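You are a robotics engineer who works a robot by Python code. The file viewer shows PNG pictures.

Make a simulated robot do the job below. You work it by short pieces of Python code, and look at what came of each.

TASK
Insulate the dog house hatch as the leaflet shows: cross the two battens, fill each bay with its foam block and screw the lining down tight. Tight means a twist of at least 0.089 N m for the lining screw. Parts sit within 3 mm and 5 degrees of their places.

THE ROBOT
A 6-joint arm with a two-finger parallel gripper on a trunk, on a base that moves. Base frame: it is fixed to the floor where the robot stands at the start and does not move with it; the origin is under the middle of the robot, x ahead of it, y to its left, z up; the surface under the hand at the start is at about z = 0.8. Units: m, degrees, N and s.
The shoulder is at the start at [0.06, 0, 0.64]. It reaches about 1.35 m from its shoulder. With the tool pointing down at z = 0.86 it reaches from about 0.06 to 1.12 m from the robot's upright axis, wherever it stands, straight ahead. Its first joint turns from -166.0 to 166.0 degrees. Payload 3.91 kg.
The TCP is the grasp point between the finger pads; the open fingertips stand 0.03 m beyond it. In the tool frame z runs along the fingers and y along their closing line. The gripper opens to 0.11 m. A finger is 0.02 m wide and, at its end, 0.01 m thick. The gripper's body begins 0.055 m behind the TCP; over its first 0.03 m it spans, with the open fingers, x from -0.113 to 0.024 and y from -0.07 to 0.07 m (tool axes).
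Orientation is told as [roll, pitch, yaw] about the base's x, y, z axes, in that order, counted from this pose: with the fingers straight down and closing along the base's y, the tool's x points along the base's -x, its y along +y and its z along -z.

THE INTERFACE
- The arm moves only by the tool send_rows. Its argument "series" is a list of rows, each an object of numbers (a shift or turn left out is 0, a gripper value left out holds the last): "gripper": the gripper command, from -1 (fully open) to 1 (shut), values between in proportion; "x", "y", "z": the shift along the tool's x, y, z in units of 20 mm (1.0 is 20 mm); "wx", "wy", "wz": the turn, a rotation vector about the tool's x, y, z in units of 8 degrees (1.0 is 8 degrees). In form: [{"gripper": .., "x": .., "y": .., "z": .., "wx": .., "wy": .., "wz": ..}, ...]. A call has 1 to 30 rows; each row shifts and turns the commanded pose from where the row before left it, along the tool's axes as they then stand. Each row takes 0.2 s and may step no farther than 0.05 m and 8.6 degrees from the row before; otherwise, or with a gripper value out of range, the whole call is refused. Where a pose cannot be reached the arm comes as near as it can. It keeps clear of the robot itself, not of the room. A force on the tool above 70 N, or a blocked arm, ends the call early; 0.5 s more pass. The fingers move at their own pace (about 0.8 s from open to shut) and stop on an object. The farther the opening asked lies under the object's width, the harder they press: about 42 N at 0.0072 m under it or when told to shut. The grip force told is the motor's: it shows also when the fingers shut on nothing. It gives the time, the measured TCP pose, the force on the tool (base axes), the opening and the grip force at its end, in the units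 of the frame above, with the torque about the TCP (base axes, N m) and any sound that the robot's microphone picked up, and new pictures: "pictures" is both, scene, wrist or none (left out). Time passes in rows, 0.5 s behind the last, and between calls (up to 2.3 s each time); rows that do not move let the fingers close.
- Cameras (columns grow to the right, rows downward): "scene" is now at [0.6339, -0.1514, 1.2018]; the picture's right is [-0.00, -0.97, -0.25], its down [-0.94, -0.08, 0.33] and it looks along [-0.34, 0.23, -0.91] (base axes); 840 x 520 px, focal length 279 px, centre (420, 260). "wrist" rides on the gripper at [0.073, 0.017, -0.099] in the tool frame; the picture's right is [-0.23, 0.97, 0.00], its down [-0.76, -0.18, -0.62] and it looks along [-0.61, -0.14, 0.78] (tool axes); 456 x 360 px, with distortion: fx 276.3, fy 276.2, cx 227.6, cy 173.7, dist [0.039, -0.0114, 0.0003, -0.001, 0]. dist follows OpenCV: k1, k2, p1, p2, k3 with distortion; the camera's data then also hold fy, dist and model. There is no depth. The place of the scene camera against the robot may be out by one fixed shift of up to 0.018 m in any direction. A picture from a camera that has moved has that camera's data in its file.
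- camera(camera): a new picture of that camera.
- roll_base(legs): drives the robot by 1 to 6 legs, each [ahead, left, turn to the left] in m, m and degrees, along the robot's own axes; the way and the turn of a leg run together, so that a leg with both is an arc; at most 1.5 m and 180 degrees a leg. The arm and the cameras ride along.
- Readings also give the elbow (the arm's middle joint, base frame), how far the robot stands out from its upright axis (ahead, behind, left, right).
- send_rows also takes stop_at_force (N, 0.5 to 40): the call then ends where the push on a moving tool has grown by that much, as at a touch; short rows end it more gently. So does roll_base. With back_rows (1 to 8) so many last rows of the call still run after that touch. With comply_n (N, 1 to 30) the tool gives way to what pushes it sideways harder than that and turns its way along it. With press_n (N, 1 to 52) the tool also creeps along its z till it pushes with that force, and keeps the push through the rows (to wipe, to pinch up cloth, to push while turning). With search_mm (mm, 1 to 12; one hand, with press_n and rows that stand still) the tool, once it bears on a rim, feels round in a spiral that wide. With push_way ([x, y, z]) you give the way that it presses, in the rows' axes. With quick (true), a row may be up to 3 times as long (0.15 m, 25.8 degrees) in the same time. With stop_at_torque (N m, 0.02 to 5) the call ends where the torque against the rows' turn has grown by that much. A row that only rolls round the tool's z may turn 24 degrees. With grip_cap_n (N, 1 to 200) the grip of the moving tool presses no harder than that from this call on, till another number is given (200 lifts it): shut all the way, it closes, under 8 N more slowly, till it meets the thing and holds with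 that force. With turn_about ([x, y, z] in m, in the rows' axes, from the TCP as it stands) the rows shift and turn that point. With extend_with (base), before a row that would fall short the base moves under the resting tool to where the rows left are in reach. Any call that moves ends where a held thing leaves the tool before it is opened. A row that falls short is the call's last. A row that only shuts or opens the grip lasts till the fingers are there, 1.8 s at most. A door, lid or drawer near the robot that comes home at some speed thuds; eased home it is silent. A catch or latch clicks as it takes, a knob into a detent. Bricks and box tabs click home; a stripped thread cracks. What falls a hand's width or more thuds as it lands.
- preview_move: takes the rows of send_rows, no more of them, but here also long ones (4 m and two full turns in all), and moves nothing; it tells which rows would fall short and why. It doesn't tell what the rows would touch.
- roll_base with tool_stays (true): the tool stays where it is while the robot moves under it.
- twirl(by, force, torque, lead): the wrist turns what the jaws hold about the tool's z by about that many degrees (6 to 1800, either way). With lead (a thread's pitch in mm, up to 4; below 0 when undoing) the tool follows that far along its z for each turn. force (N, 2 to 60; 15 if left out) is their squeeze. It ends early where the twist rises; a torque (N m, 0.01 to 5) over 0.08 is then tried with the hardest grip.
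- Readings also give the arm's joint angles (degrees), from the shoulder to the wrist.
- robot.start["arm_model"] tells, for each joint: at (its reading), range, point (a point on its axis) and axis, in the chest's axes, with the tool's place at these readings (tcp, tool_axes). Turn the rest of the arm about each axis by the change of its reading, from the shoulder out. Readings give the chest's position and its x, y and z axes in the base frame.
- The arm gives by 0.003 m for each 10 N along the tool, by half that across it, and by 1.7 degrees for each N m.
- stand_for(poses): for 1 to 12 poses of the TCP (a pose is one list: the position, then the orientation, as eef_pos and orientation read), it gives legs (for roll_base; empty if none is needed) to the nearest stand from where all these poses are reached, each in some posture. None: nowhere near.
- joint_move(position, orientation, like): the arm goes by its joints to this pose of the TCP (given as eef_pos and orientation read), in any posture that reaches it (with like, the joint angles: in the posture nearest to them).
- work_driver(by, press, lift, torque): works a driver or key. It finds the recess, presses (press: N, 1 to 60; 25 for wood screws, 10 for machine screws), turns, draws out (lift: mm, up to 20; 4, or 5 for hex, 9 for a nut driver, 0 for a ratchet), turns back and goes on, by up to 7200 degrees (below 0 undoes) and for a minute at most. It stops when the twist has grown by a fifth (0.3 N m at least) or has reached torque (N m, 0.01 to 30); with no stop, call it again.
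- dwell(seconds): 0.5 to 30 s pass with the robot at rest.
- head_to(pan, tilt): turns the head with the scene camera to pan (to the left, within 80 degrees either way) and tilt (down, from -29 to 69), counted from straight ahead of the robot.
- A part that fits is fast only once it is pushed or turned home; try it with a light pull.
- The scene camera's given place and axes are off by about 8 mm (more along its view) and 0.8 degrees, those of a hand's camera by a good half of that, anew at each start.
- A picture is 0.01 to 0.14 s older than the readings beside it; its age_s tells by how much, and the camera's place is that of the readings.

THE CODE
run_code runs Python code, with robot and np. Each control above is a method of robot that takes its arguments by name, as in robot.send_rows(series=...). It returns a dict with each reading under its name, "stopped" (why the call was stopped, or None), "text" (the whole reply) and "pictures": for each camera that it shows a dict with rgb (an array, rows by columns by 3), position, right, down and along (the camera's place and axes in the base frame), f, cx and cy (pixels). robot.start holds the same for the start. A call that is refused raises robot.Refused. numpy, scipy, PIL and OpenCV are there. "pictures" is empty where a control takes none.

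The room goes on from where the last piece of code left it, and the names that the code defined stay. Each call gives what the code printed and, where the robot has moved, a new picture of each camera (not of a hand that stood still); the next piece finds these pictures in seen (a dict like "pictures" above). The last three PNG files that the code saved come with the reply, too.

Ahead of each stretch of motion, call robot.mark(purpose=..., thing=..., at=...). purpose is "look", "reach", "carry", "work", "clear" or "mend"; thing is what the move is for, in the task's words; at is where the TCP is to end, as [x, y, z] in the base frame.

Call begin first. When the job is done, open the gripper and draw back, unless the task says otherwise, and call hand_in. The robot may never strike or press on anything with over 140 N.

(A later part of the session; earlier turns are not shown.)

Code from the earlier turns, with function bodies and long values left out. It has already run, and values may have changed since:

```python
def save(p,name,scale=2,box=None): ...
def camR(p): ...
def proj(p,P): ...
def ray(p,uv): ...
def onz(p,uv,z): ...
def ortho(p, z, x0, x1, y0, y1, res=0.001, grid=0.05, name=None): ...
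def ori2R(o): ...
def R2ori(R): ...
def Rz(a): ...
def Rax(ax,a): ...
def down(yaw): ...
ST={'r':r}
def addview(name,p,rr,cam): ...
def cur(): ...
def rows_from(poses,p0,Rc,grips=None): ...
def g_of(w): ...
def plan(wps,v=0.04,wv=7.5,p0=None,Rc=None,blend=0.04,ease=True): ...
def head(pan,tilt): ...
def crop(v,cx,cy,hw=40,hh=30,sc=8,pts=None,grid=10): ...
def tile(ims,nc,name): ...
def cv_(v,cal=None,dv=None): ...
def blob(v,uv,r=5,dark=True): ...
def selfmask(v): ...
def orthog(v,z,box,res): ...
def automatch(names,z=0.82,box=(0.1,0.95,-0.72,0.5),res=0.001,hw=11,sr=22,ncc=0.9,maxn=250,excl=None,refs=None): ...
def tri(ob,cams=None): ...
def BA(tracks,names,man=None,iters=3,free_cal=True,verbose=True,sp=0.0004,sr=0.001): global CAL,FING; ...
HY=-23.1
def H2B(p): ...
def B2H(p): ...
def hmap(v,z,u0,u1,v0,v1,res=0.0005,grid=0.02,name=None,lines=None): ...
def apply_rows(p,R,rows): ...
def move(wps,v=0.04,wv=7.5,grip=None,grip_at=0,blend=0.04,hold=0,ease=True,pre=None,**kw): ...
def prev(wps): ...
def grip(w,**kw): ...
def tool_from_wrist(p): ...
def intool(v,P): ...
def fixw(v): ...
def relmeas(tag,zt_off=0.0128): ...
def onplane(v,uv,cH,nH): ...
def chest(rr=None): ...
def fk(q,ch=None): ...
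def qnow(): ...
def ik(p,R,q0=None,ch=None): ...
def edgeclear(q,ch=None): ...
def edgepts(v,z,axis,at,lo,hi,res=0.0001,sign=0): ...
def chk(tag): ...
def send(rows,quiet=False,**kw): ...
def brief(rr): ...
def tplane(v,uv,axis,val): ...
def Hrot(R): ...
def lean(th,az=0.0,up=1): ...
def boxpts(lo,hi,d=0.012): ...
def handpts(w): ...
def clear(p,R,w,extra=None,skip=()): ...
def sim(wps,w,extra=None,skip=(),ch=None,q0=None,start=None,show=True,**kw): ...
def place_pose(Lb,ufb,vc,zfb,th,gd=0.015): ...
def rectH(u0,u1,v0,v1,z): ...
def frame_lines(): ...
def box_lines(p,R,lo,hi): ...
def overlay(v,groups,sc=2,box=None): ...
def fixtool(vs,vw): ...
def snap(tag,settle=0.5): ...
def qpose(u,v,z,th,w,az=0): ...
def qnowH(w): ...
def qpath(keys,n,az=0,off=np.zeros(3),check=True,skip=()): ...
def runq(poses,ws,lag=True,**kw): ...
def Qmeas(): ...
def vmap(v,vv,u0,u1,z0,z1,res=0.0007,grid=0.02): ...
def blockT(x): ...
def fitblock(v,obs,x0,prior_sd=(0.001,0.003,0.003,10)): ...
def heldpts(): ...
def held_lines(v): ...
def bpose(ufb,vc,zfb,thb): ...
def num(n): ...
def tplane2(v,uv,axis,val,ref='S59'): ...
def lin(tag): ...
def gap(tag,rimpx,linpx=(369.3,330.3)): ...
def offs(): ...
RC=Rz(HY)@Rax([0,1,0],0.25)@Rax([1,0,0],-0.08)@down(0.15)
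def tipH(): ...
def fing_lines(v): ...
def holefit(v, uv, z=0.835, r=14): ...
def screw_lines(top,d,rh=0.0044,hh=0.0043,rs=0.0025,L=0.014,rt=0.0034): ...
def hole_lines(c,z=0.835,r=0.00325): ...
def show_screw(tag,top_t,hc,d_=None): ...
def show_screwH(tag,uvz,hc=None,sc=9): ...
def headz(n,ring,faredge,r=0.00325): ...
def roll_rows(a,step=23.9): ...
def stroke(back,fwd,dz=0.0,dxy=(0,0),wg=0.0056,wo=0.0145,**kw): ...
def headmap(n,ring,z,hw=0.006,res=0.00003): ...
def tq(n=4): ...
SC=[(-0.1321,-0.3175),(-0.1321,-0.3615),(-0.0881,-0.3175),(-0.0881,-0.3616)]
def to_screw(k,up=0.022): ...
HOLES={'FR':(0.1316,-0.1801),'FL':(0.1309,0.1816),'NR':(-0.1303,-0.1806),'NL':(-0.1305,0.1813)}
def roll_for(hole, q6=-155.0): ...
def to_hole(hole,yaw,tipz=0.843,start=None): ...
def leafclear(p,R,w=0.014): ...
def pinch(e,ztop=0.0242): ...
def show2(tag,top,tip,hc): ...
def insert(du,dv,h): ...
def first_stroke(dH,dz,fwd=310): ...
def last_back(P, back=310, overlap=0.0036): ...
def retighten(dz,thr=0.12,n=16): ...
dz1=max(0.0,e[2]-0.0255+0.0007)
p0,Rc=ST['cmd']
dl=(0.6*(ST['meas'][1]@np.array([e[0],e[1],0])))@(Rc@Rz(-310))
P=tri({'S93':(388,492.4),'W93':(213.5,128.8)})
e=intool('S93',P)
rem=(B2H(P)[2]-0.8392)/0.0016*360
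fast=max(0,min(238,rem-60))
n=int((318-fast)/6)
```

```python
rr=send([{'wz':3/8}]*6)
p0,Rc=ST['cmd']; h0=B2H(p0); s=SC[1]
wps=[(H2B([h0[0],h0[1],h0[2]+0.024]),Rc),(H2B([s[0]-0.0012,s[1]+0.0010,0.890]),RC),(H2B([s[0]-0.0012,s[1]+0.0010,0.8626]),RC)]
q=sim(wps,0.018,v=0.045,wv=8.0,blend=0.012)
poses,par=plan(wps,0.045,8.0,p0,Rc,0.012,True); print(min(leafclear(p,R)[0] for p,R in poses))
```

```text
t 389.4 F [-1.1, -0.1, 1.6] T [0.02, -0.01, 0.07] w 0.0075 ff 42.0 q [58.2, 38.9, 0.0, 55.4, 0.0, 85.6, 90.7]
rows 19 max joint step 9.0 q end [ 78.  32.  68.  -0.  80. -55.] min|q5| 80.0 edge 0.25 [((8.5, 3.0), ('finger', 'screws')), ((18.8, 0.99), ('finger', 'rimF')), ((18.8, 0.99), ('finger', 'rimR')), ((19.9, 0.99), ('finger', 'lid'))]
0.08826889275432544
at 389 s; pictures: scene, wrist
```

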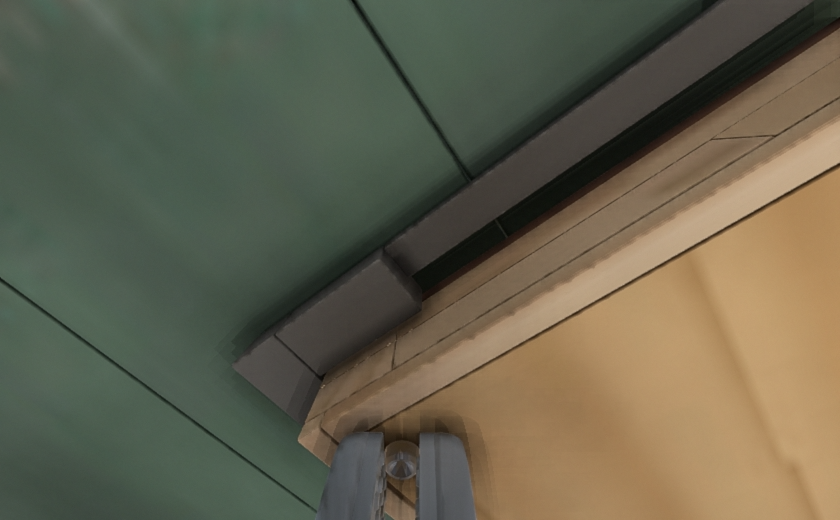

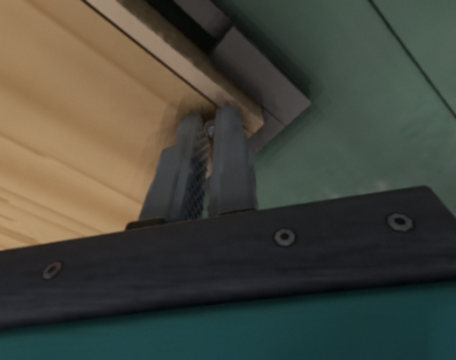

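```python
for k in range(3):
    rr=send([{'wz':4/8}]*2)
```

```text
t 390.4 F [0.3, 1.2, 2.4] T [-0.02, -0.03, 0.08] w 0.0075 ff 41.9 q [58.2, 39.0, 0.0, 55.1, 0.0, 85.9, 98.8]
t 391.2 F [1.6, -1.8, 0.0] T [-0.13, -0.09, 0.01] w 0.0076 ff 41.1 q [58.2, 38.7, 0.0, 55.6, 0.1, 85.3, 106.9]
t 391.9 F [0.5, -0.3, -0.9] T [0.01, 0.0, 0.04] w 0.0074 ff 41.3 q [58.3, 38.9, 0.0, 55.4, 0.2, 85.6, 114.9]
at 392 s; pictures: scene, wrist
```

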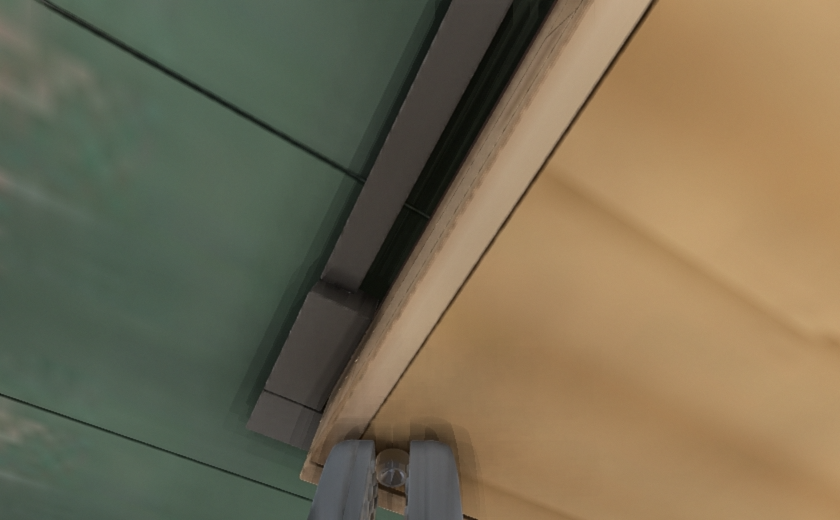

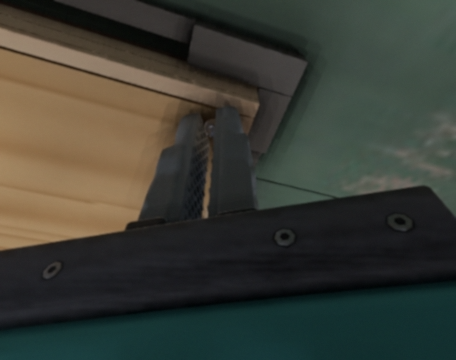

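```python
print(ST['r']['text'].split('\n')[-4:])
snap('95',settle=0); print(tipH()*1000)
rr=send([{'wz':3/8}]*10,stop_at_torque=0.11); print(rr['stopped'])
tile([crop('S95',395,465,60,55,7),crop('W95',210,125,50,45,8)],2,'t.png')
```

```text
['stands out: [0.67, 0.305, 0.304, 0.878]', 'chest position: [0.0116, 0.5299, 0.6396]', 'chest axes: [[0.9999, -0.0129, -0.0044], [0.013, 0.9999, 0.0052], [0.0044, -0.0052, 1.0]]', 'head pan, tilt: [0.0, 20.0]']
snap 95 H [ 131.7 -180.4  866.1] meas-cmd [ 1.1 -0.4 -0.1] [ 0.19 -0.36  0.2 ] Fm(H) [ 0.58 -0.08 -0.9 ] w 0.0074
[ 131.6422 -180.3059  836.3966]
t 394.7 F [2.5, -3.0, -0.4] T [-0.08, -0.06, 0.05] w 0.0079 ff 42.0 q [58.2, 38.7, 0.0, 55.6, 0.1, 85.3, 144.6]
None
at 395 s; pictures: scene, wrist, t.png
```

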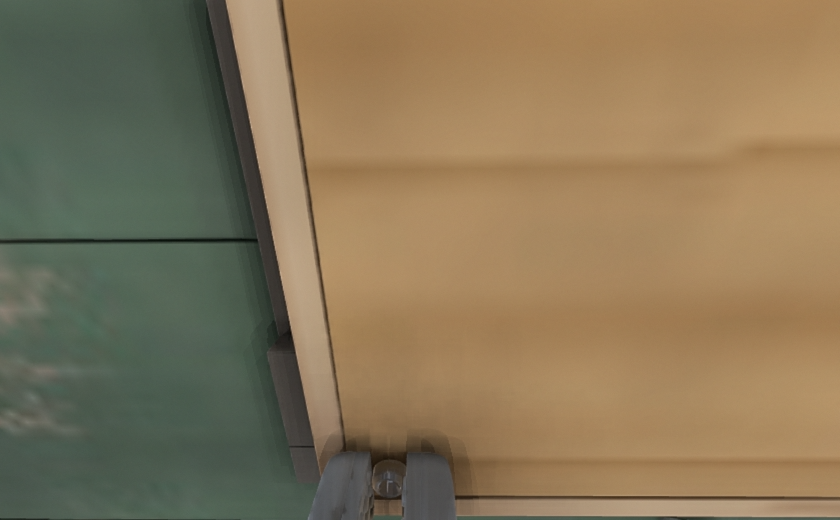

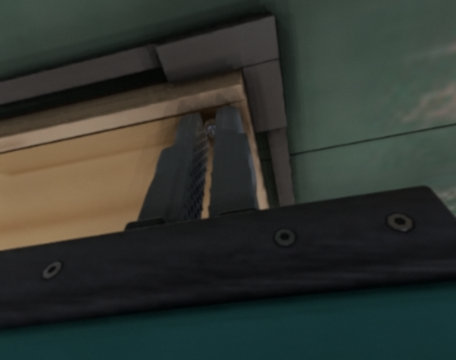

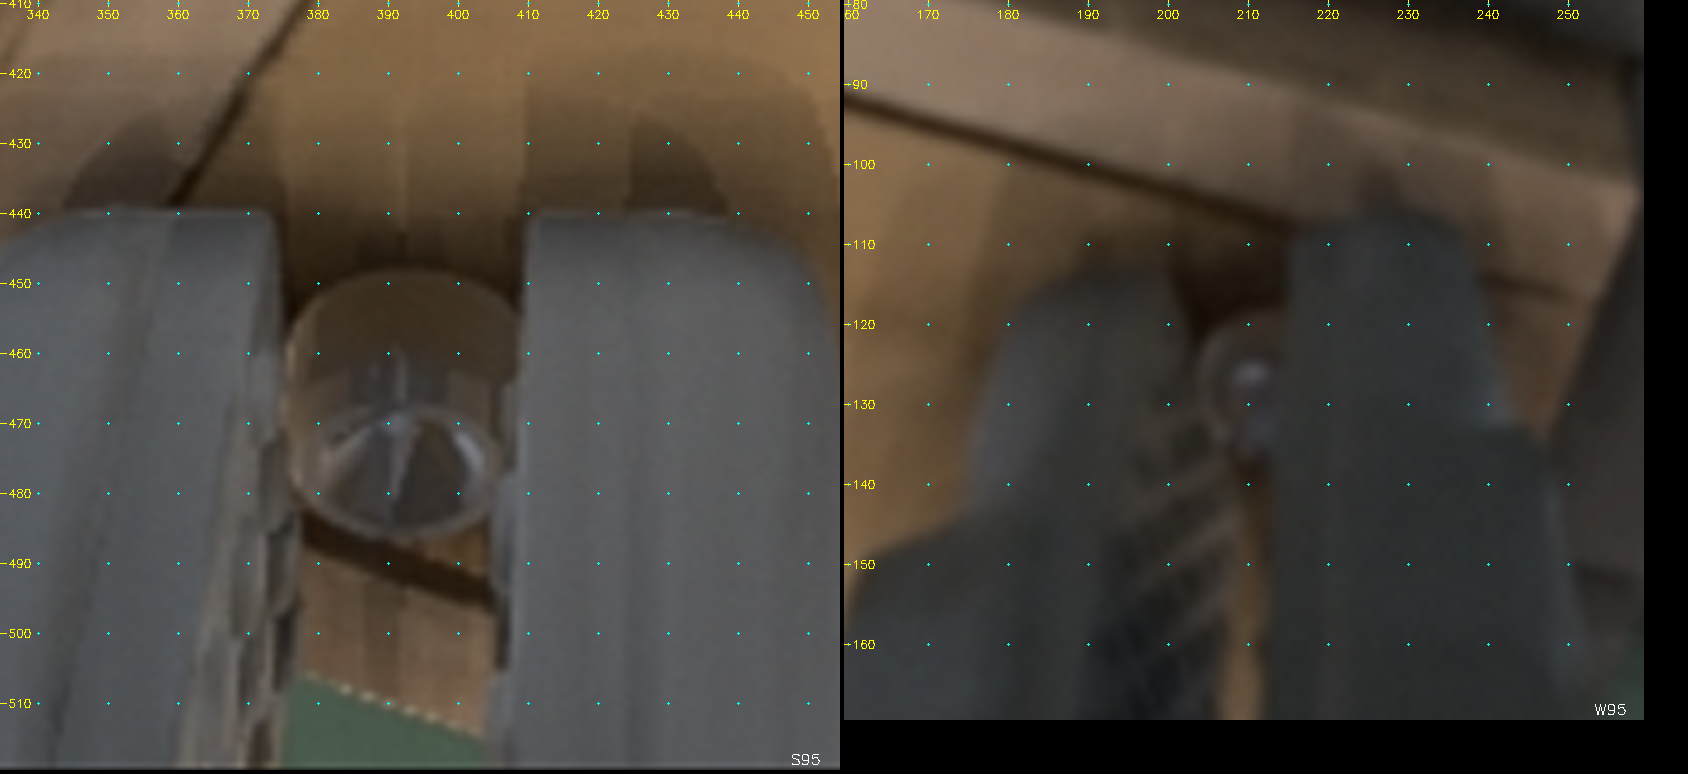

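```python
snap('96',settle=0); print(tipH()*1000)
p0,Rc=ST['cmd']; tp,tR=ST['meas']
Fm=np.array(ST['r']['ft_force'])
P=H2B([0.1311,-0.1803,0.8392])
rows=[{'gripper':g_of(0.0135)}]+last_back(P,back=200,overlap=0.0036)+[{'x':0.0},{'x':0.0}]
rr=send(rows)
snap('97',settle=0); print(tipH()*1000,np.degrees(ST['meas'][1][:,2]@Rz(HY))[:2])
tile([crop('S97',450,470,60,50,8),crop('W97',210,125,50,45,8)],2,'t.png')
```

```text
snap 96 H [ 131.3 -180.8  866.1] meas-cmd [ 0.7 -0.7 -0.1] [-0.07 -0.51  0.5 ] Fm(H) [ 3.48 -1.78 -0.4 ] w 0.0079
[ 131.3386 -180.7633  836.3801]
t 397.4 F [0.4, -0.9, 0.0] T [-0.04, -0.02, 0.02] w 0.0136 ff 0.0 q [58.2, 38.8, 0.0, 55.5, 0.2, 85.5, -55.0]
   > mean force: [0.33, 0.04, 0.2]
snap 97 H [ 130.9 -179.3  865.1] meas-cmd [ 0.4  0.5 -0.3] [ 0.28 -0.28  0.2 ] Fm(H) [0.29 0.17 0.2 ] w 0.0136
[ 130.7924 -179.1577  835.4081] [-0.2254  0.3453]
at 397 s; pictures: scene, wrist, t.png
```

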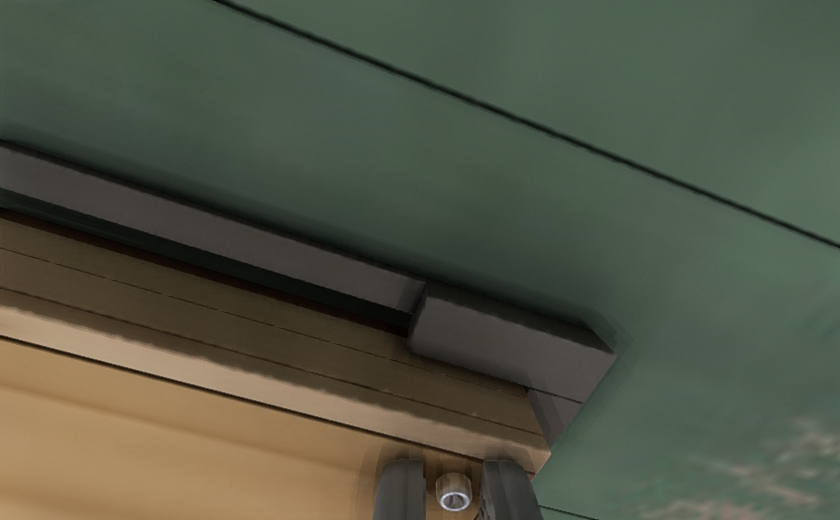

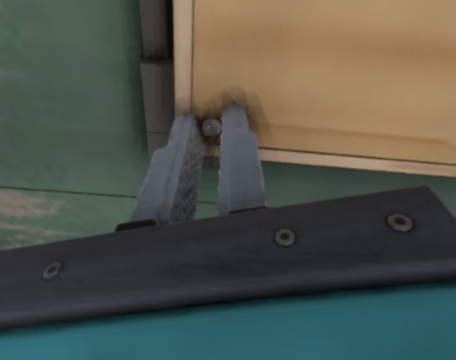

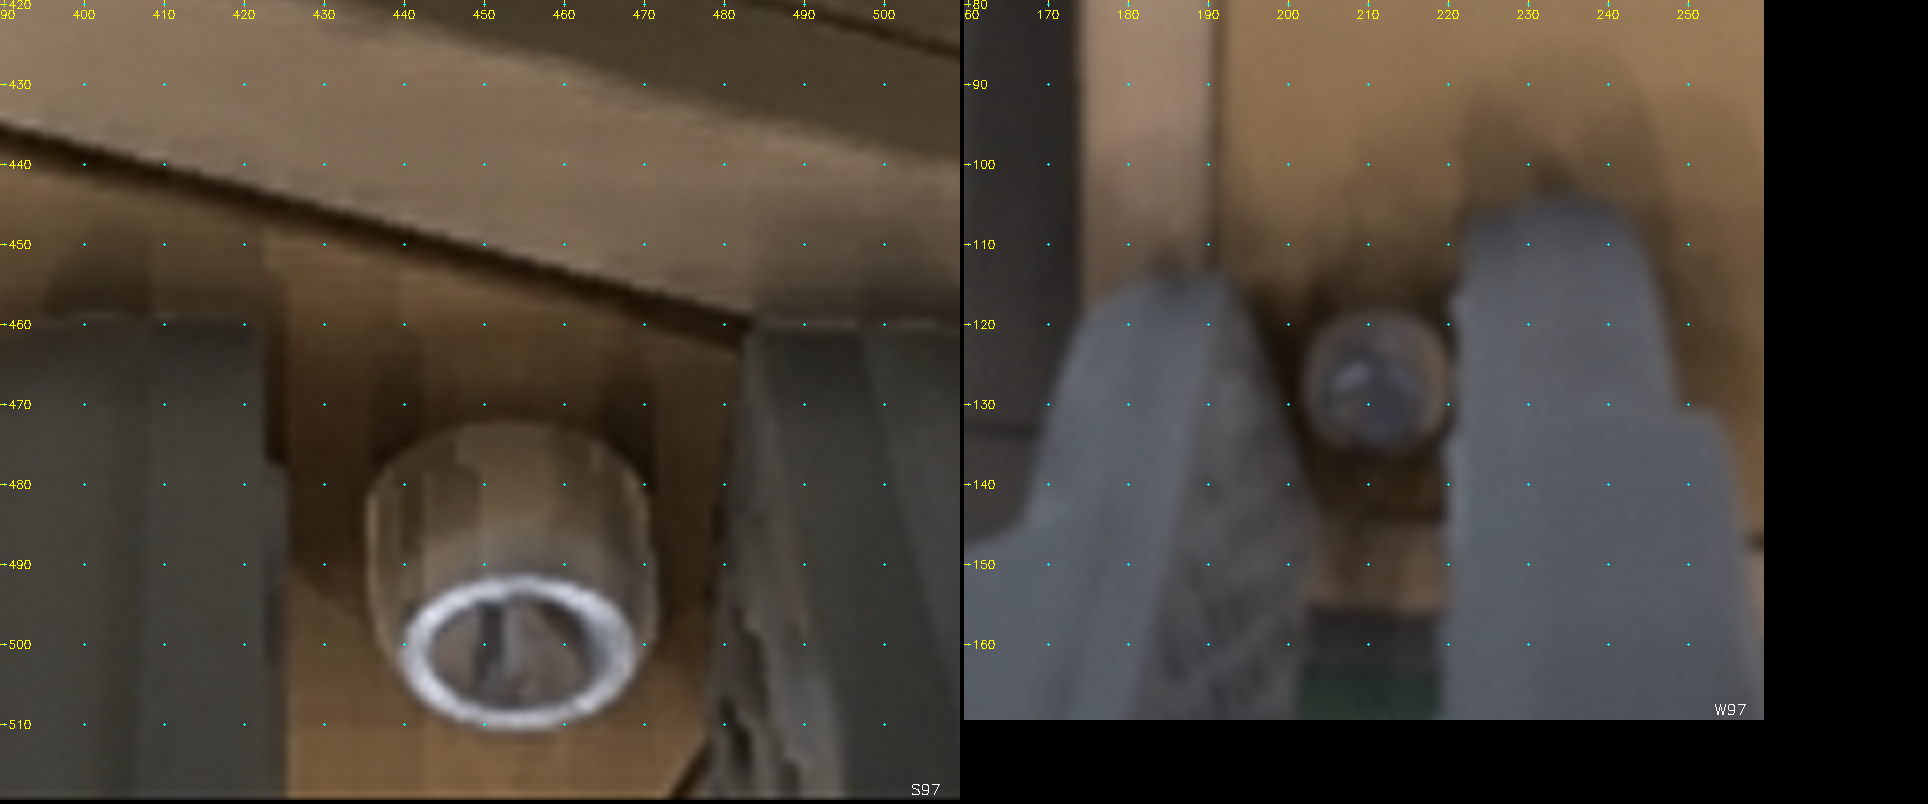

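```python
P=tri({'S97':(454.5,501),'W97':(211.3,130.2)}); e=intool('S97',P); print(B2H(P)*1000,e*1000)
rr=send([{'y':-0.0002/0.02,'gripper':1.0},{'x':0.0},{'x':0.0}])
rr=send([{'wz':3/8}]*16,stop_at_torque=0.12); print(rr['stopped'])
snap('98',settle=0); print(tipH()*1000)
```

```text
[ 131.1637 -179.7724  839.1425] [-0.1432 -0.6762 25.9606]
t 398.4 F [-0.6, -1.1, 0.9] T [-0.1, -0.02, 0.03] w 0.0078 ff 41.6 q [58.2, 38.9, 0.0, 55.5, 0.1, 85.7, -55.0]
   > mean force: [0.13, -1.04, 0.04]
t 399.3 F [-0.8, 0.5, 0.6] T [-0.01, -0.01, -0.04] w 0.0078 ff 41.6 q [58.2, 38.9, 0.0, 55.4, 0.0, 85.8, -52.7]
   > stopped in row 3: the torque grew by the amount asked; the commanded pose is now the measured one
stopped in row 3: the torque grew by the amount asked; the commanded pose is now the measured one
snap 98 H [ 131.2 -179.8  865.2] meas-cmd [-0.4  0.1 -0.4] [0. 0. 0.] Fm(H) [-0.93  0.15  0.6 ] w 0.0078
[ 131.0495 -179.7381  835.5476]
at 399 s; pictures: scene, wrist
```

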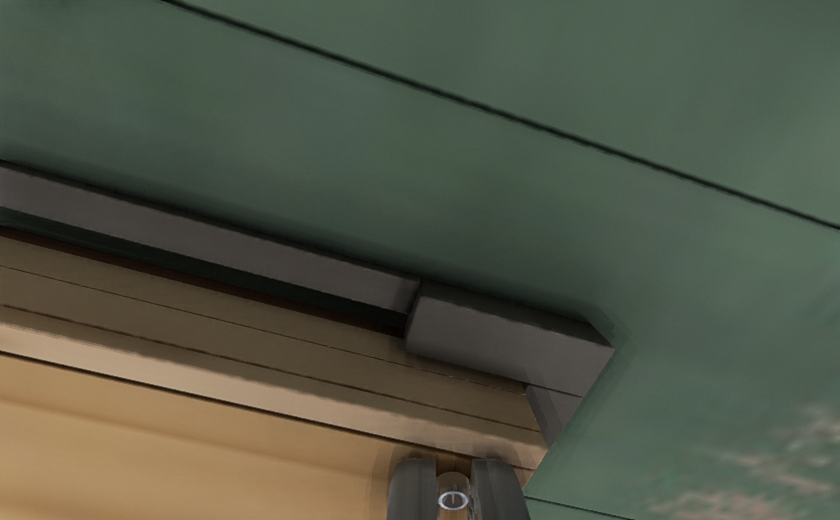

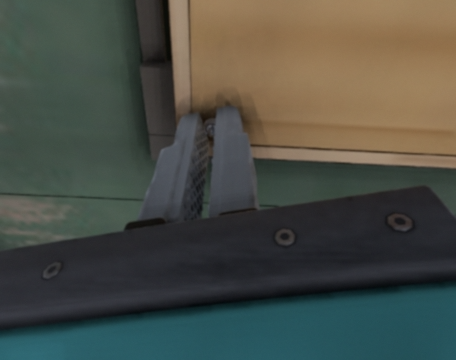

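```python
rr=send([{'wz':3/8}]*4)
ST['cmd']=(ST['meas'][0],ST['cmd'][1])
p0,Rc=ST['cmd']; h0=B2H(p0); s=SC[1]
wps=[(H2B([h0[0],h0[1],h0[2]+0.024]),Rc),(H2B([s[0]-0.0004,s[1]+0.0008,0.890]),RC),(H2B([s[0]-0.0004,s[1]+0.0008,0.8622]),RC)]
q=sim(wps,0.018,v=0.04,wv=8.0,blend=0.012)
robot.mark(purpose='reach',thing='lining screw 4',at=[float(x) for x in wps[-1][0]])
rr=move(wps,v=0.04,wv=8.0,blend=0.012,pre=[{'gripper':g_of(0.018)}])
snap('99'); print(tipH()*1000)
tile([crop('S99',456,465,60,55,8),crop('W99',210,125,50,45,8)],2,'t.png')
```

```text
t 400.6 F [2.7, -3.3, -0.4] T [-0.02, -0.03, 0.08] w 0.0079 ff 41.9 q [58.2, 39.0, 0.0, 55.3, 0.0, 85.9, -41.2]
rows 11 max joint step 2.5 q end [ 78.  32.  68.  -0.  80. -55.] min|q5| 80.0 edge 0.25 [((8.1, 3.0), ('finger', 'screws')), ((16.0, 0.88), ('head', 'leaf2')), ((18.7, 0.88), ('finger', 'rimF')), ((18.7, 0.88), ('finger', 'rimR')), ((19.8, 0.88), ('finger', 'lid')), ((21.8, 0.88), ('head', 'leaf3'))]
t 403.8 F [-0.1, 0.6, 0.4] T [0.01, 0.02, -0.02] w 0.018 ff 0.1 q [77.7, 32.1, 0.0, 67.5, 0.2, 80.4, -56.1]
   rows 12 H [-132.5 -362.2  861.4] err mm(H) [-0.  -1.5 -0.8] deg(H) [ 0.38 -0.15  0.65] F(H) [-0.3  0.5  0.4]
snap 99 H [-132.6 -361.2  862.2] meas-cmd [-0.1 -0.5  0. ] [ 0.28 -0.15  0.65] Fm(H) [-0.33  0.19 -0.05] w 0.018
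[-132.6506 -361.1108  832.5319]
at 404 s; pictures: scene, wrist, t.png
```

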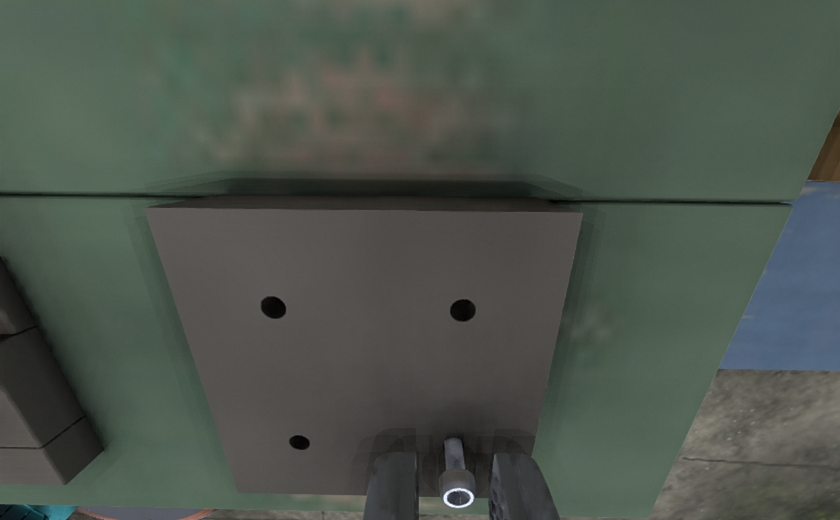

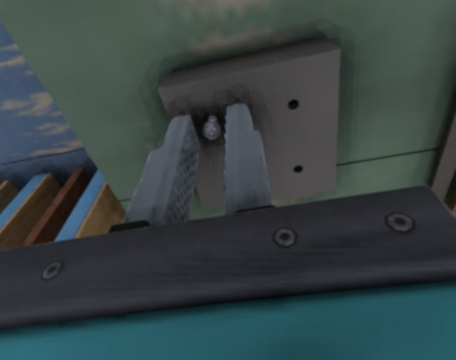

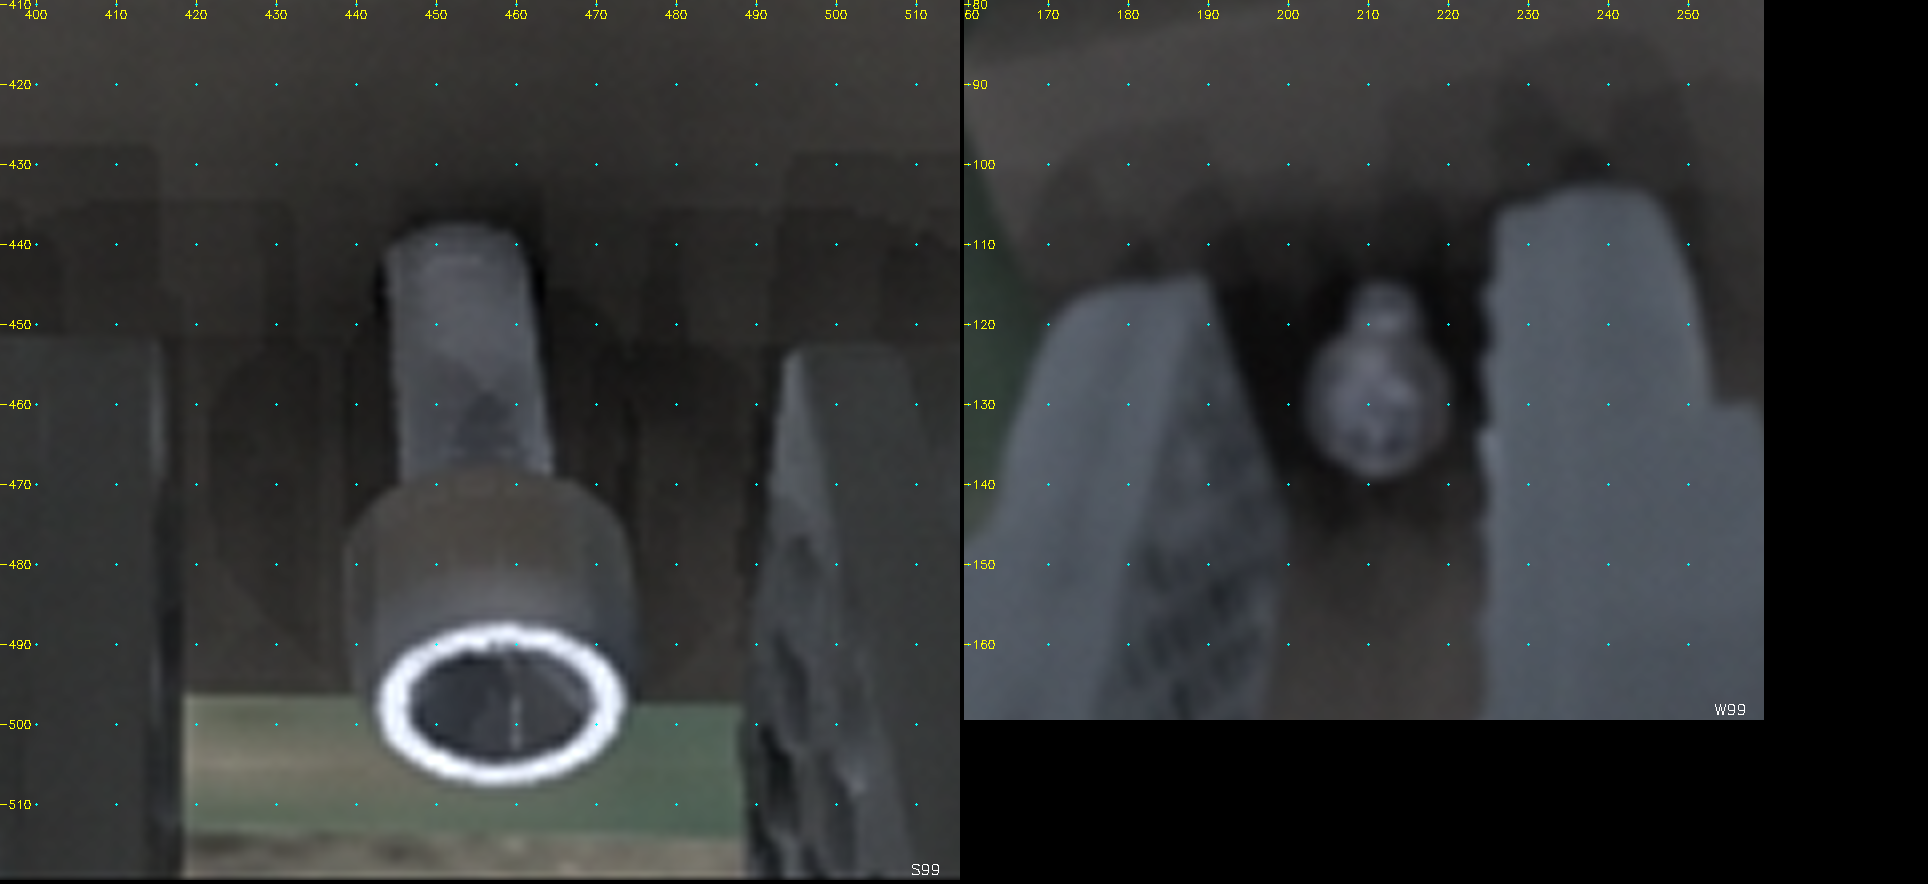

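```python
P=tri({'S99':(458.2,497.5),'W99':(211.0,133.0)}); e=intool('S99',P); print(e*1000)
rr=pinch(e*np.array([0.7,0.9,1]),ztop=0.0242)
assert 0.0068<rr['gripper_width']<0.009, rr['gripper_width']
yw=roll_for('NL')[0]
wps=to_hole('NL',yw,0.8425)
q=sim(wps,0.008,v=0.045,wv=8.0,blend=0.015)
p0,Rc=ST['cmd']; poses,par=plan(wps,0.045,8.0,p0,Rc,0.015,True)
print(robot.preview_move(series=rows_from(poses,p0,Rc,[None]*len(poses)))['text'])
robot.mark(purpose='carry',thing='lining screw 4',at=[float(x) for x in H2B([*HOLES['NL'],0.871])])
rr=move(wps,v=0.045,wv=8.0,blend=0.015)
snap('100'); print(tipH()*1000)
tile([crop('S100',410,450,70,70,7),crop('W100',210,115,50,50,9)],2,'t.png')
```

```text
[-1.0383 -0.612  24.8417]
t 405.8 F [-0.2, 0.4, 0.0] T [0.01, 0.01, -0.01] w 0.0083 ff 24.6 q [77.6, 32.0, 0.0, 67.5, -0.2, 80.1, -55.9]
   > mean force: [0.2, -0.37, -0.05]
rows 20 max joint step 6.5 q end [  43.   -2.  112.   -0.   70. -155.] min|q5| 70.0 edge 0.29 [((18.9, 3.0), ('finger', 'rimL')), ((19.0, 3.0), ('finger', 'rimN')), ((19.9, 3.0), ('finger', 'lid'))]
every row is in reach
t 410.3 F [0.5, 0.3, 1.0] T [-0.01, 0.02, -0.03] w 0.0083 ff 24.9 q [43.9, -2.3, 0.0, 112.0, -0.1, 70.3, -156.2]
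   rows 20 H [-131.3  179.3  885.5] err mm(H) [-0.8 -2.   0.5] deg(H) [-0.06  0.03  0.29] F(H) [0.3 0.5 1. ]
snap 100 H [-131.9  178.9  885.6] meas-cmd [-1.4 -2.4  0.6] [-0.06  0.03  0.29] Fm(H) [-0.22 -0.23  0.21] w 0.0083
[-132.0661  178.8637  855.8939]
at 411 s; pictures: scene, wrist, t.png
```

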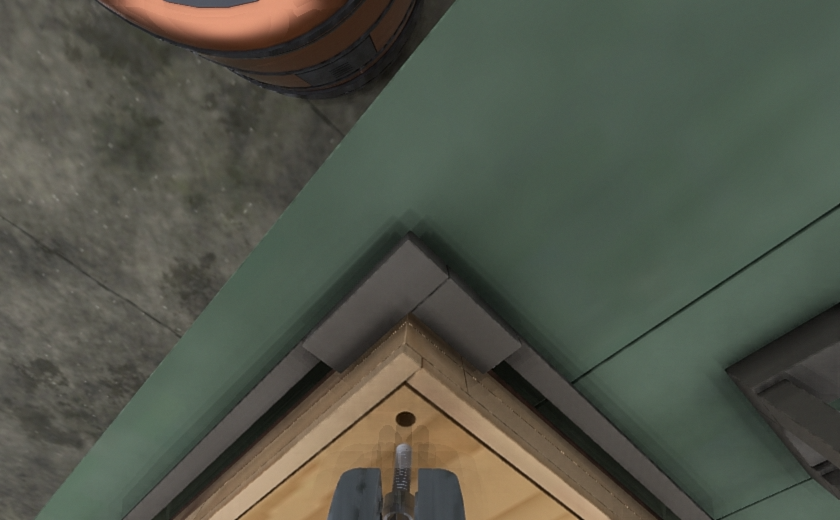

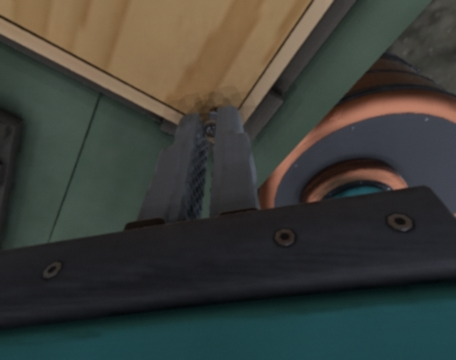

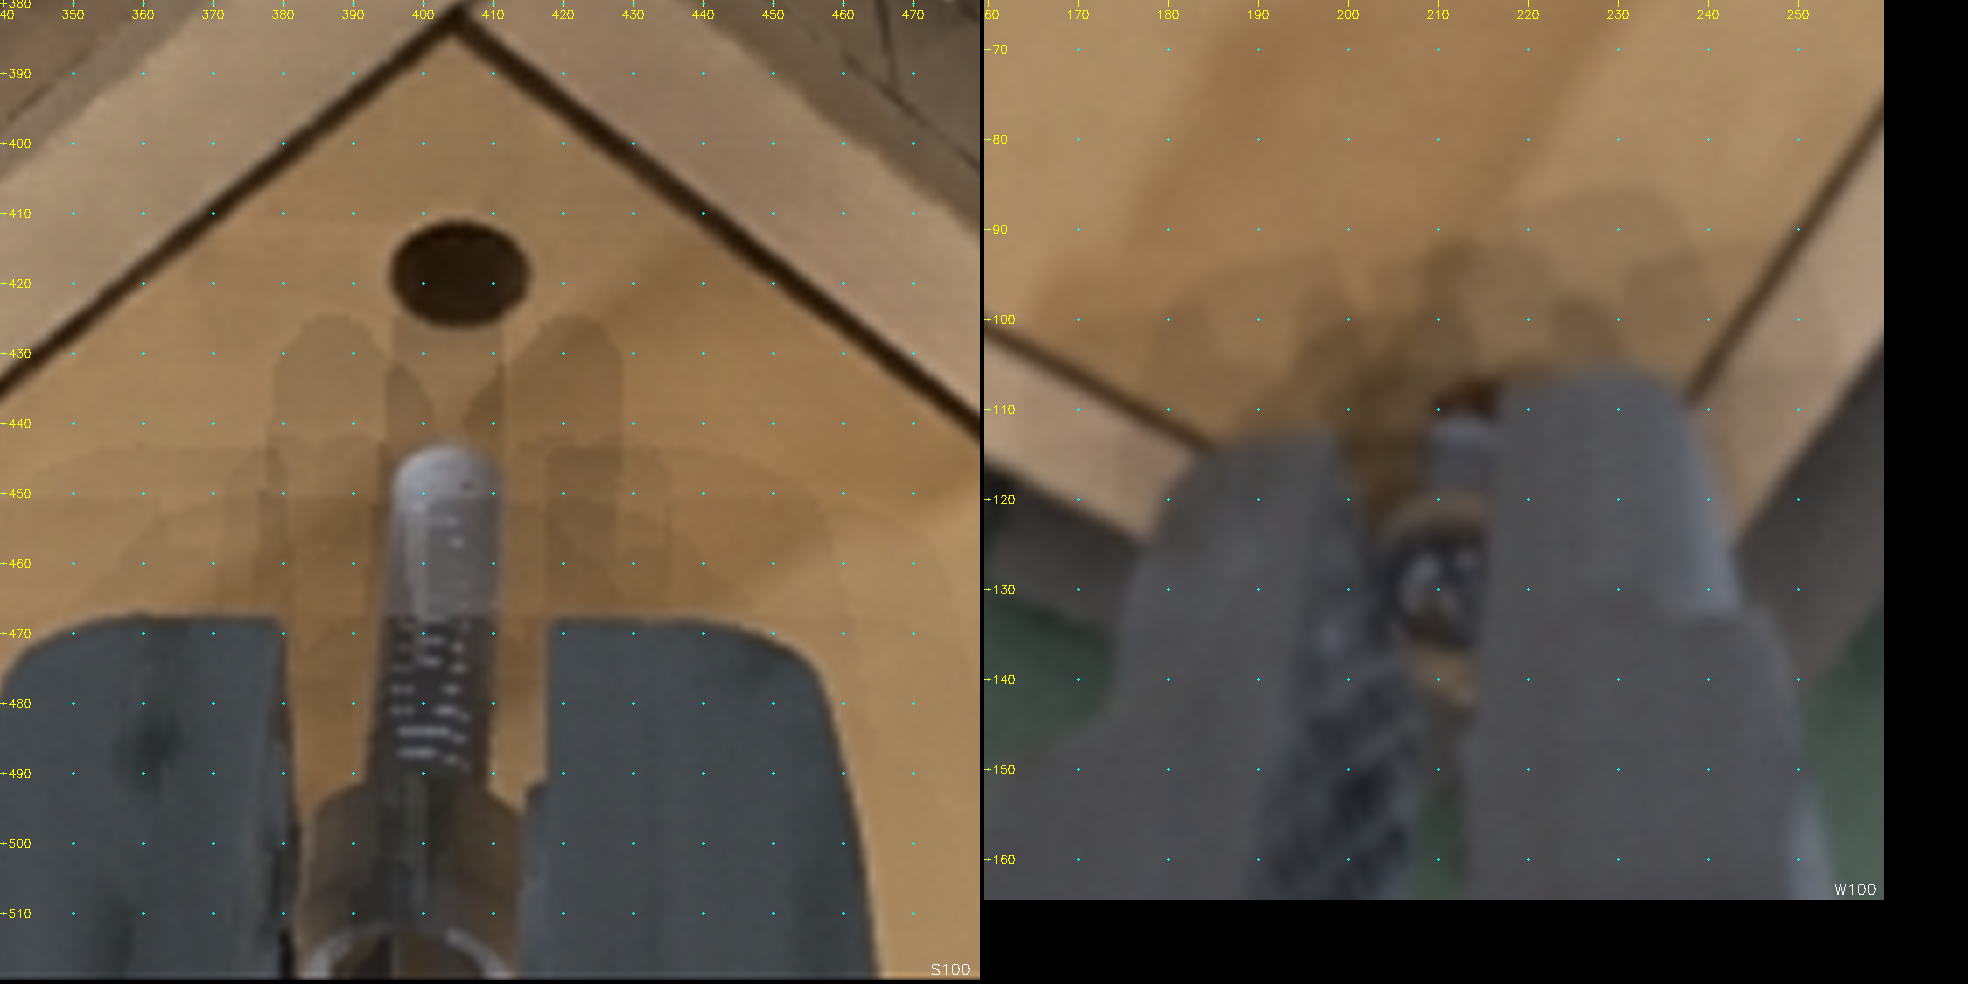

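```python
hf=holefit('S100',(405.3,418.7),r=12); print(hf)
print('hole tri',B2H(tri({'S100':hf[-1],'W100':(214.7,111.5)}))*1000)
Ptip=tri({'S100':(403.5,448.0),'W100':(213.0,114.5)}); Ptop=tri({'S100':(398,520.5),'W100':(211.0,131.3)})
print('tip',B2H(Ptip)*1000,intool('S100',Ptip)*1000,'top',B2H(Ptop)*1000,intool('S100',Ptop)*1000)
show2('100',Ptop,Ptip,hf[0]/1000)
tile([hmap('S100',0.835,-0.155,-0.115,0.160,0.205,0.00006,0.005),hmap('W100',0.835,-0.155,-0.115,0.160,0.205,0.00006,0.005)],2,'t2.png')
```

```text
(array([-132.74,  180.38]), np.float64(6.73), 0.046, 47, (np.float64(405.0), np.float64(418.64)))
hole tri [-133.1811  180.3494  835.0946]
tip [-131.507   178.7189  843.42  ] [ 0.5179 -0.3608 42.1713] top [-131.4558  178.799   861.7566] [ 0.465  -0.3576 23.8345]
at 411 s; pictures: t.png, t2.png
```

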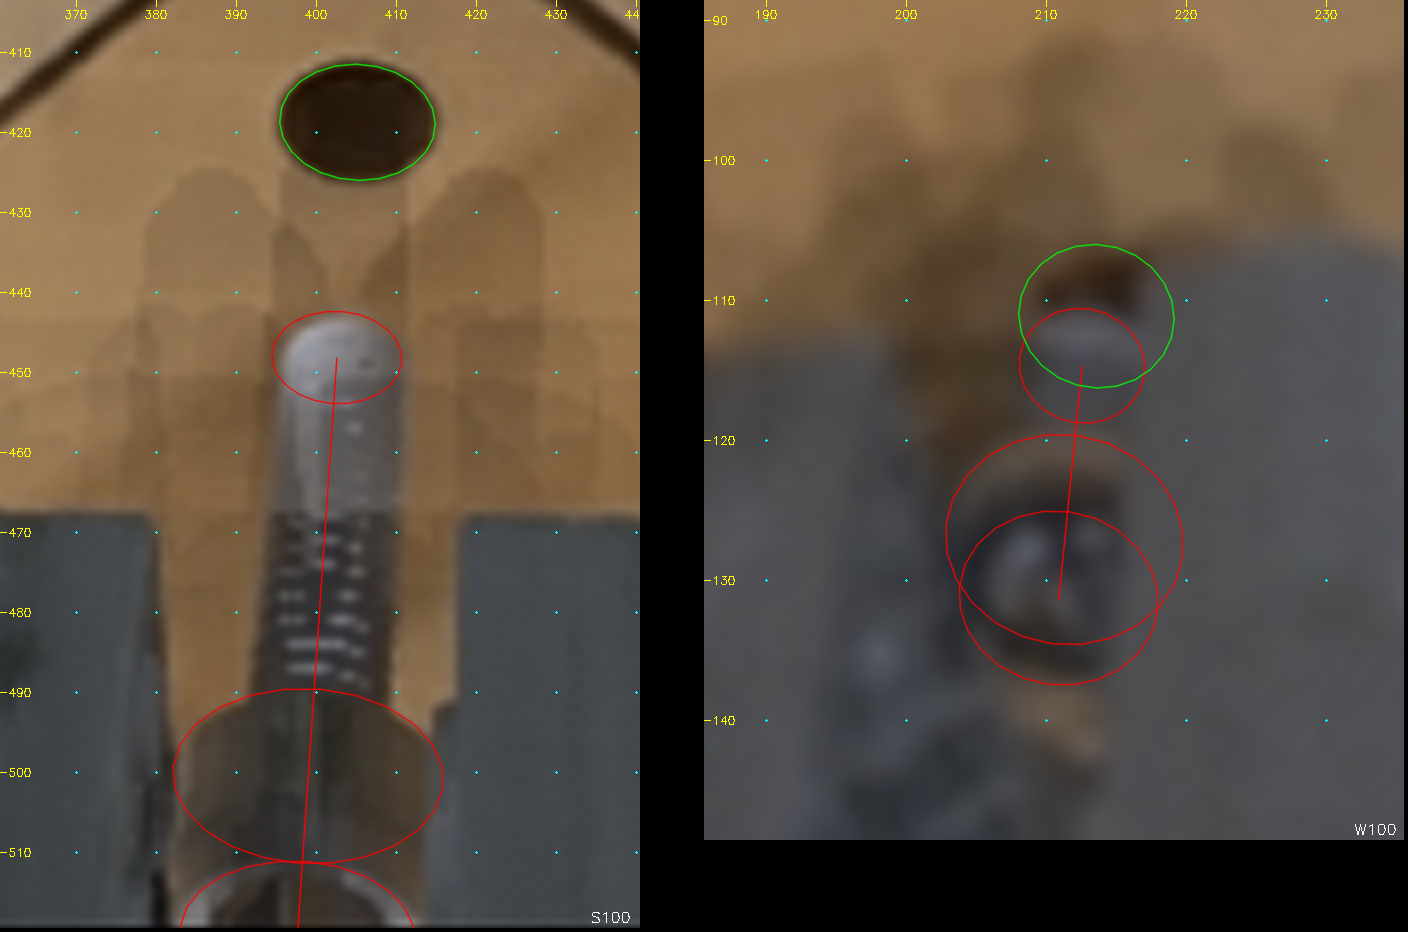

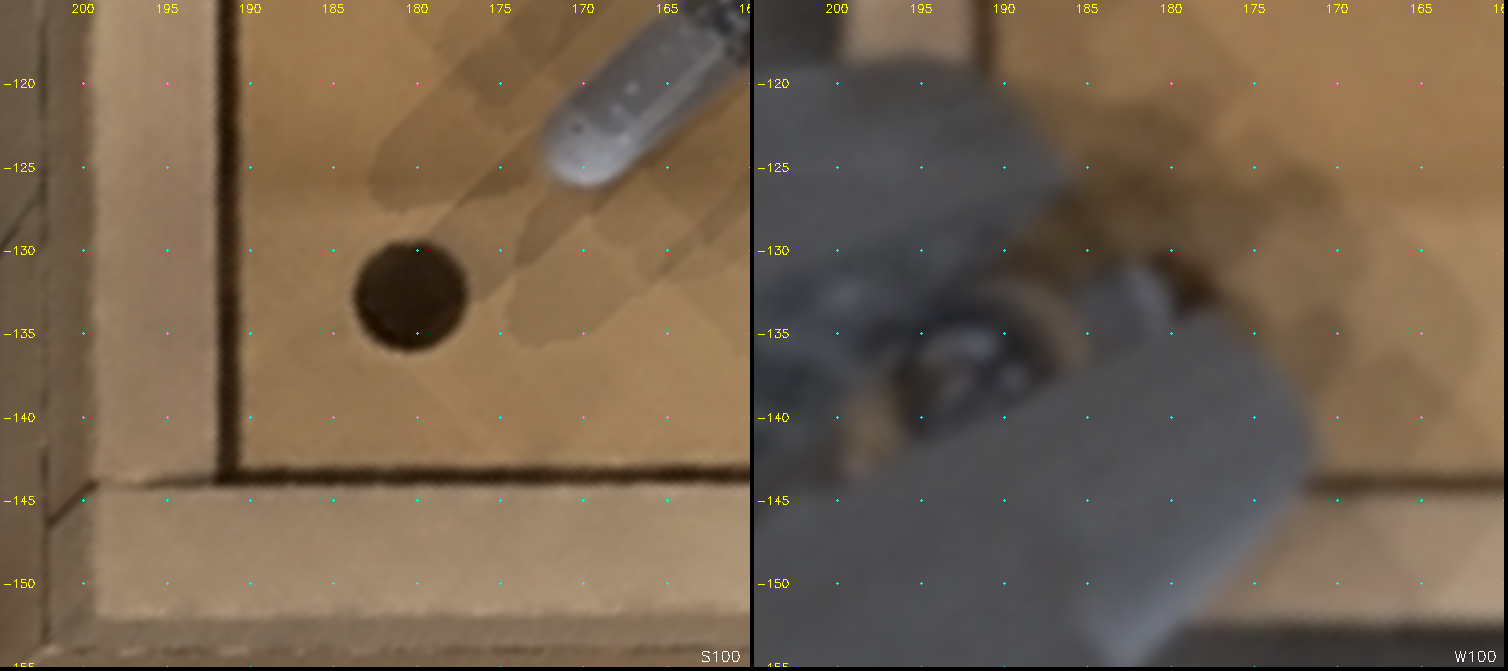

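```python
rr=insert(-1.4,1.8,8.4)
snap('101'); print(tipH()*1000)
tile([crop('S101',400,465,60,55,8),crop('W101',210,125,50,45,8)],2,'t.png')
```

```text
t 413.3 F [-2.7, -0.9, 0.3] T [0.01, 0.02, 0.01] w 0.0083 ff 24.3 q [43.7, -2.1, 0.0, 113.5, -0.2, 68.7, -155.9]
   > stopped in row 10: the force on the tool changed by as much as was asked; the commanded pose now lies on the row's line, as far along as the tool got
snap 101 H [-133.9  181.3  870.4] meas-cmd [-2.  -1.8  0.3] [-0.06  0.18  0.19] Fm(H) [-1.61 -1.07  0.14] w 0.0083
[-134.0818  181.1848  840.6547]
at 414 s; pictures: scene, wrist, t.png
```

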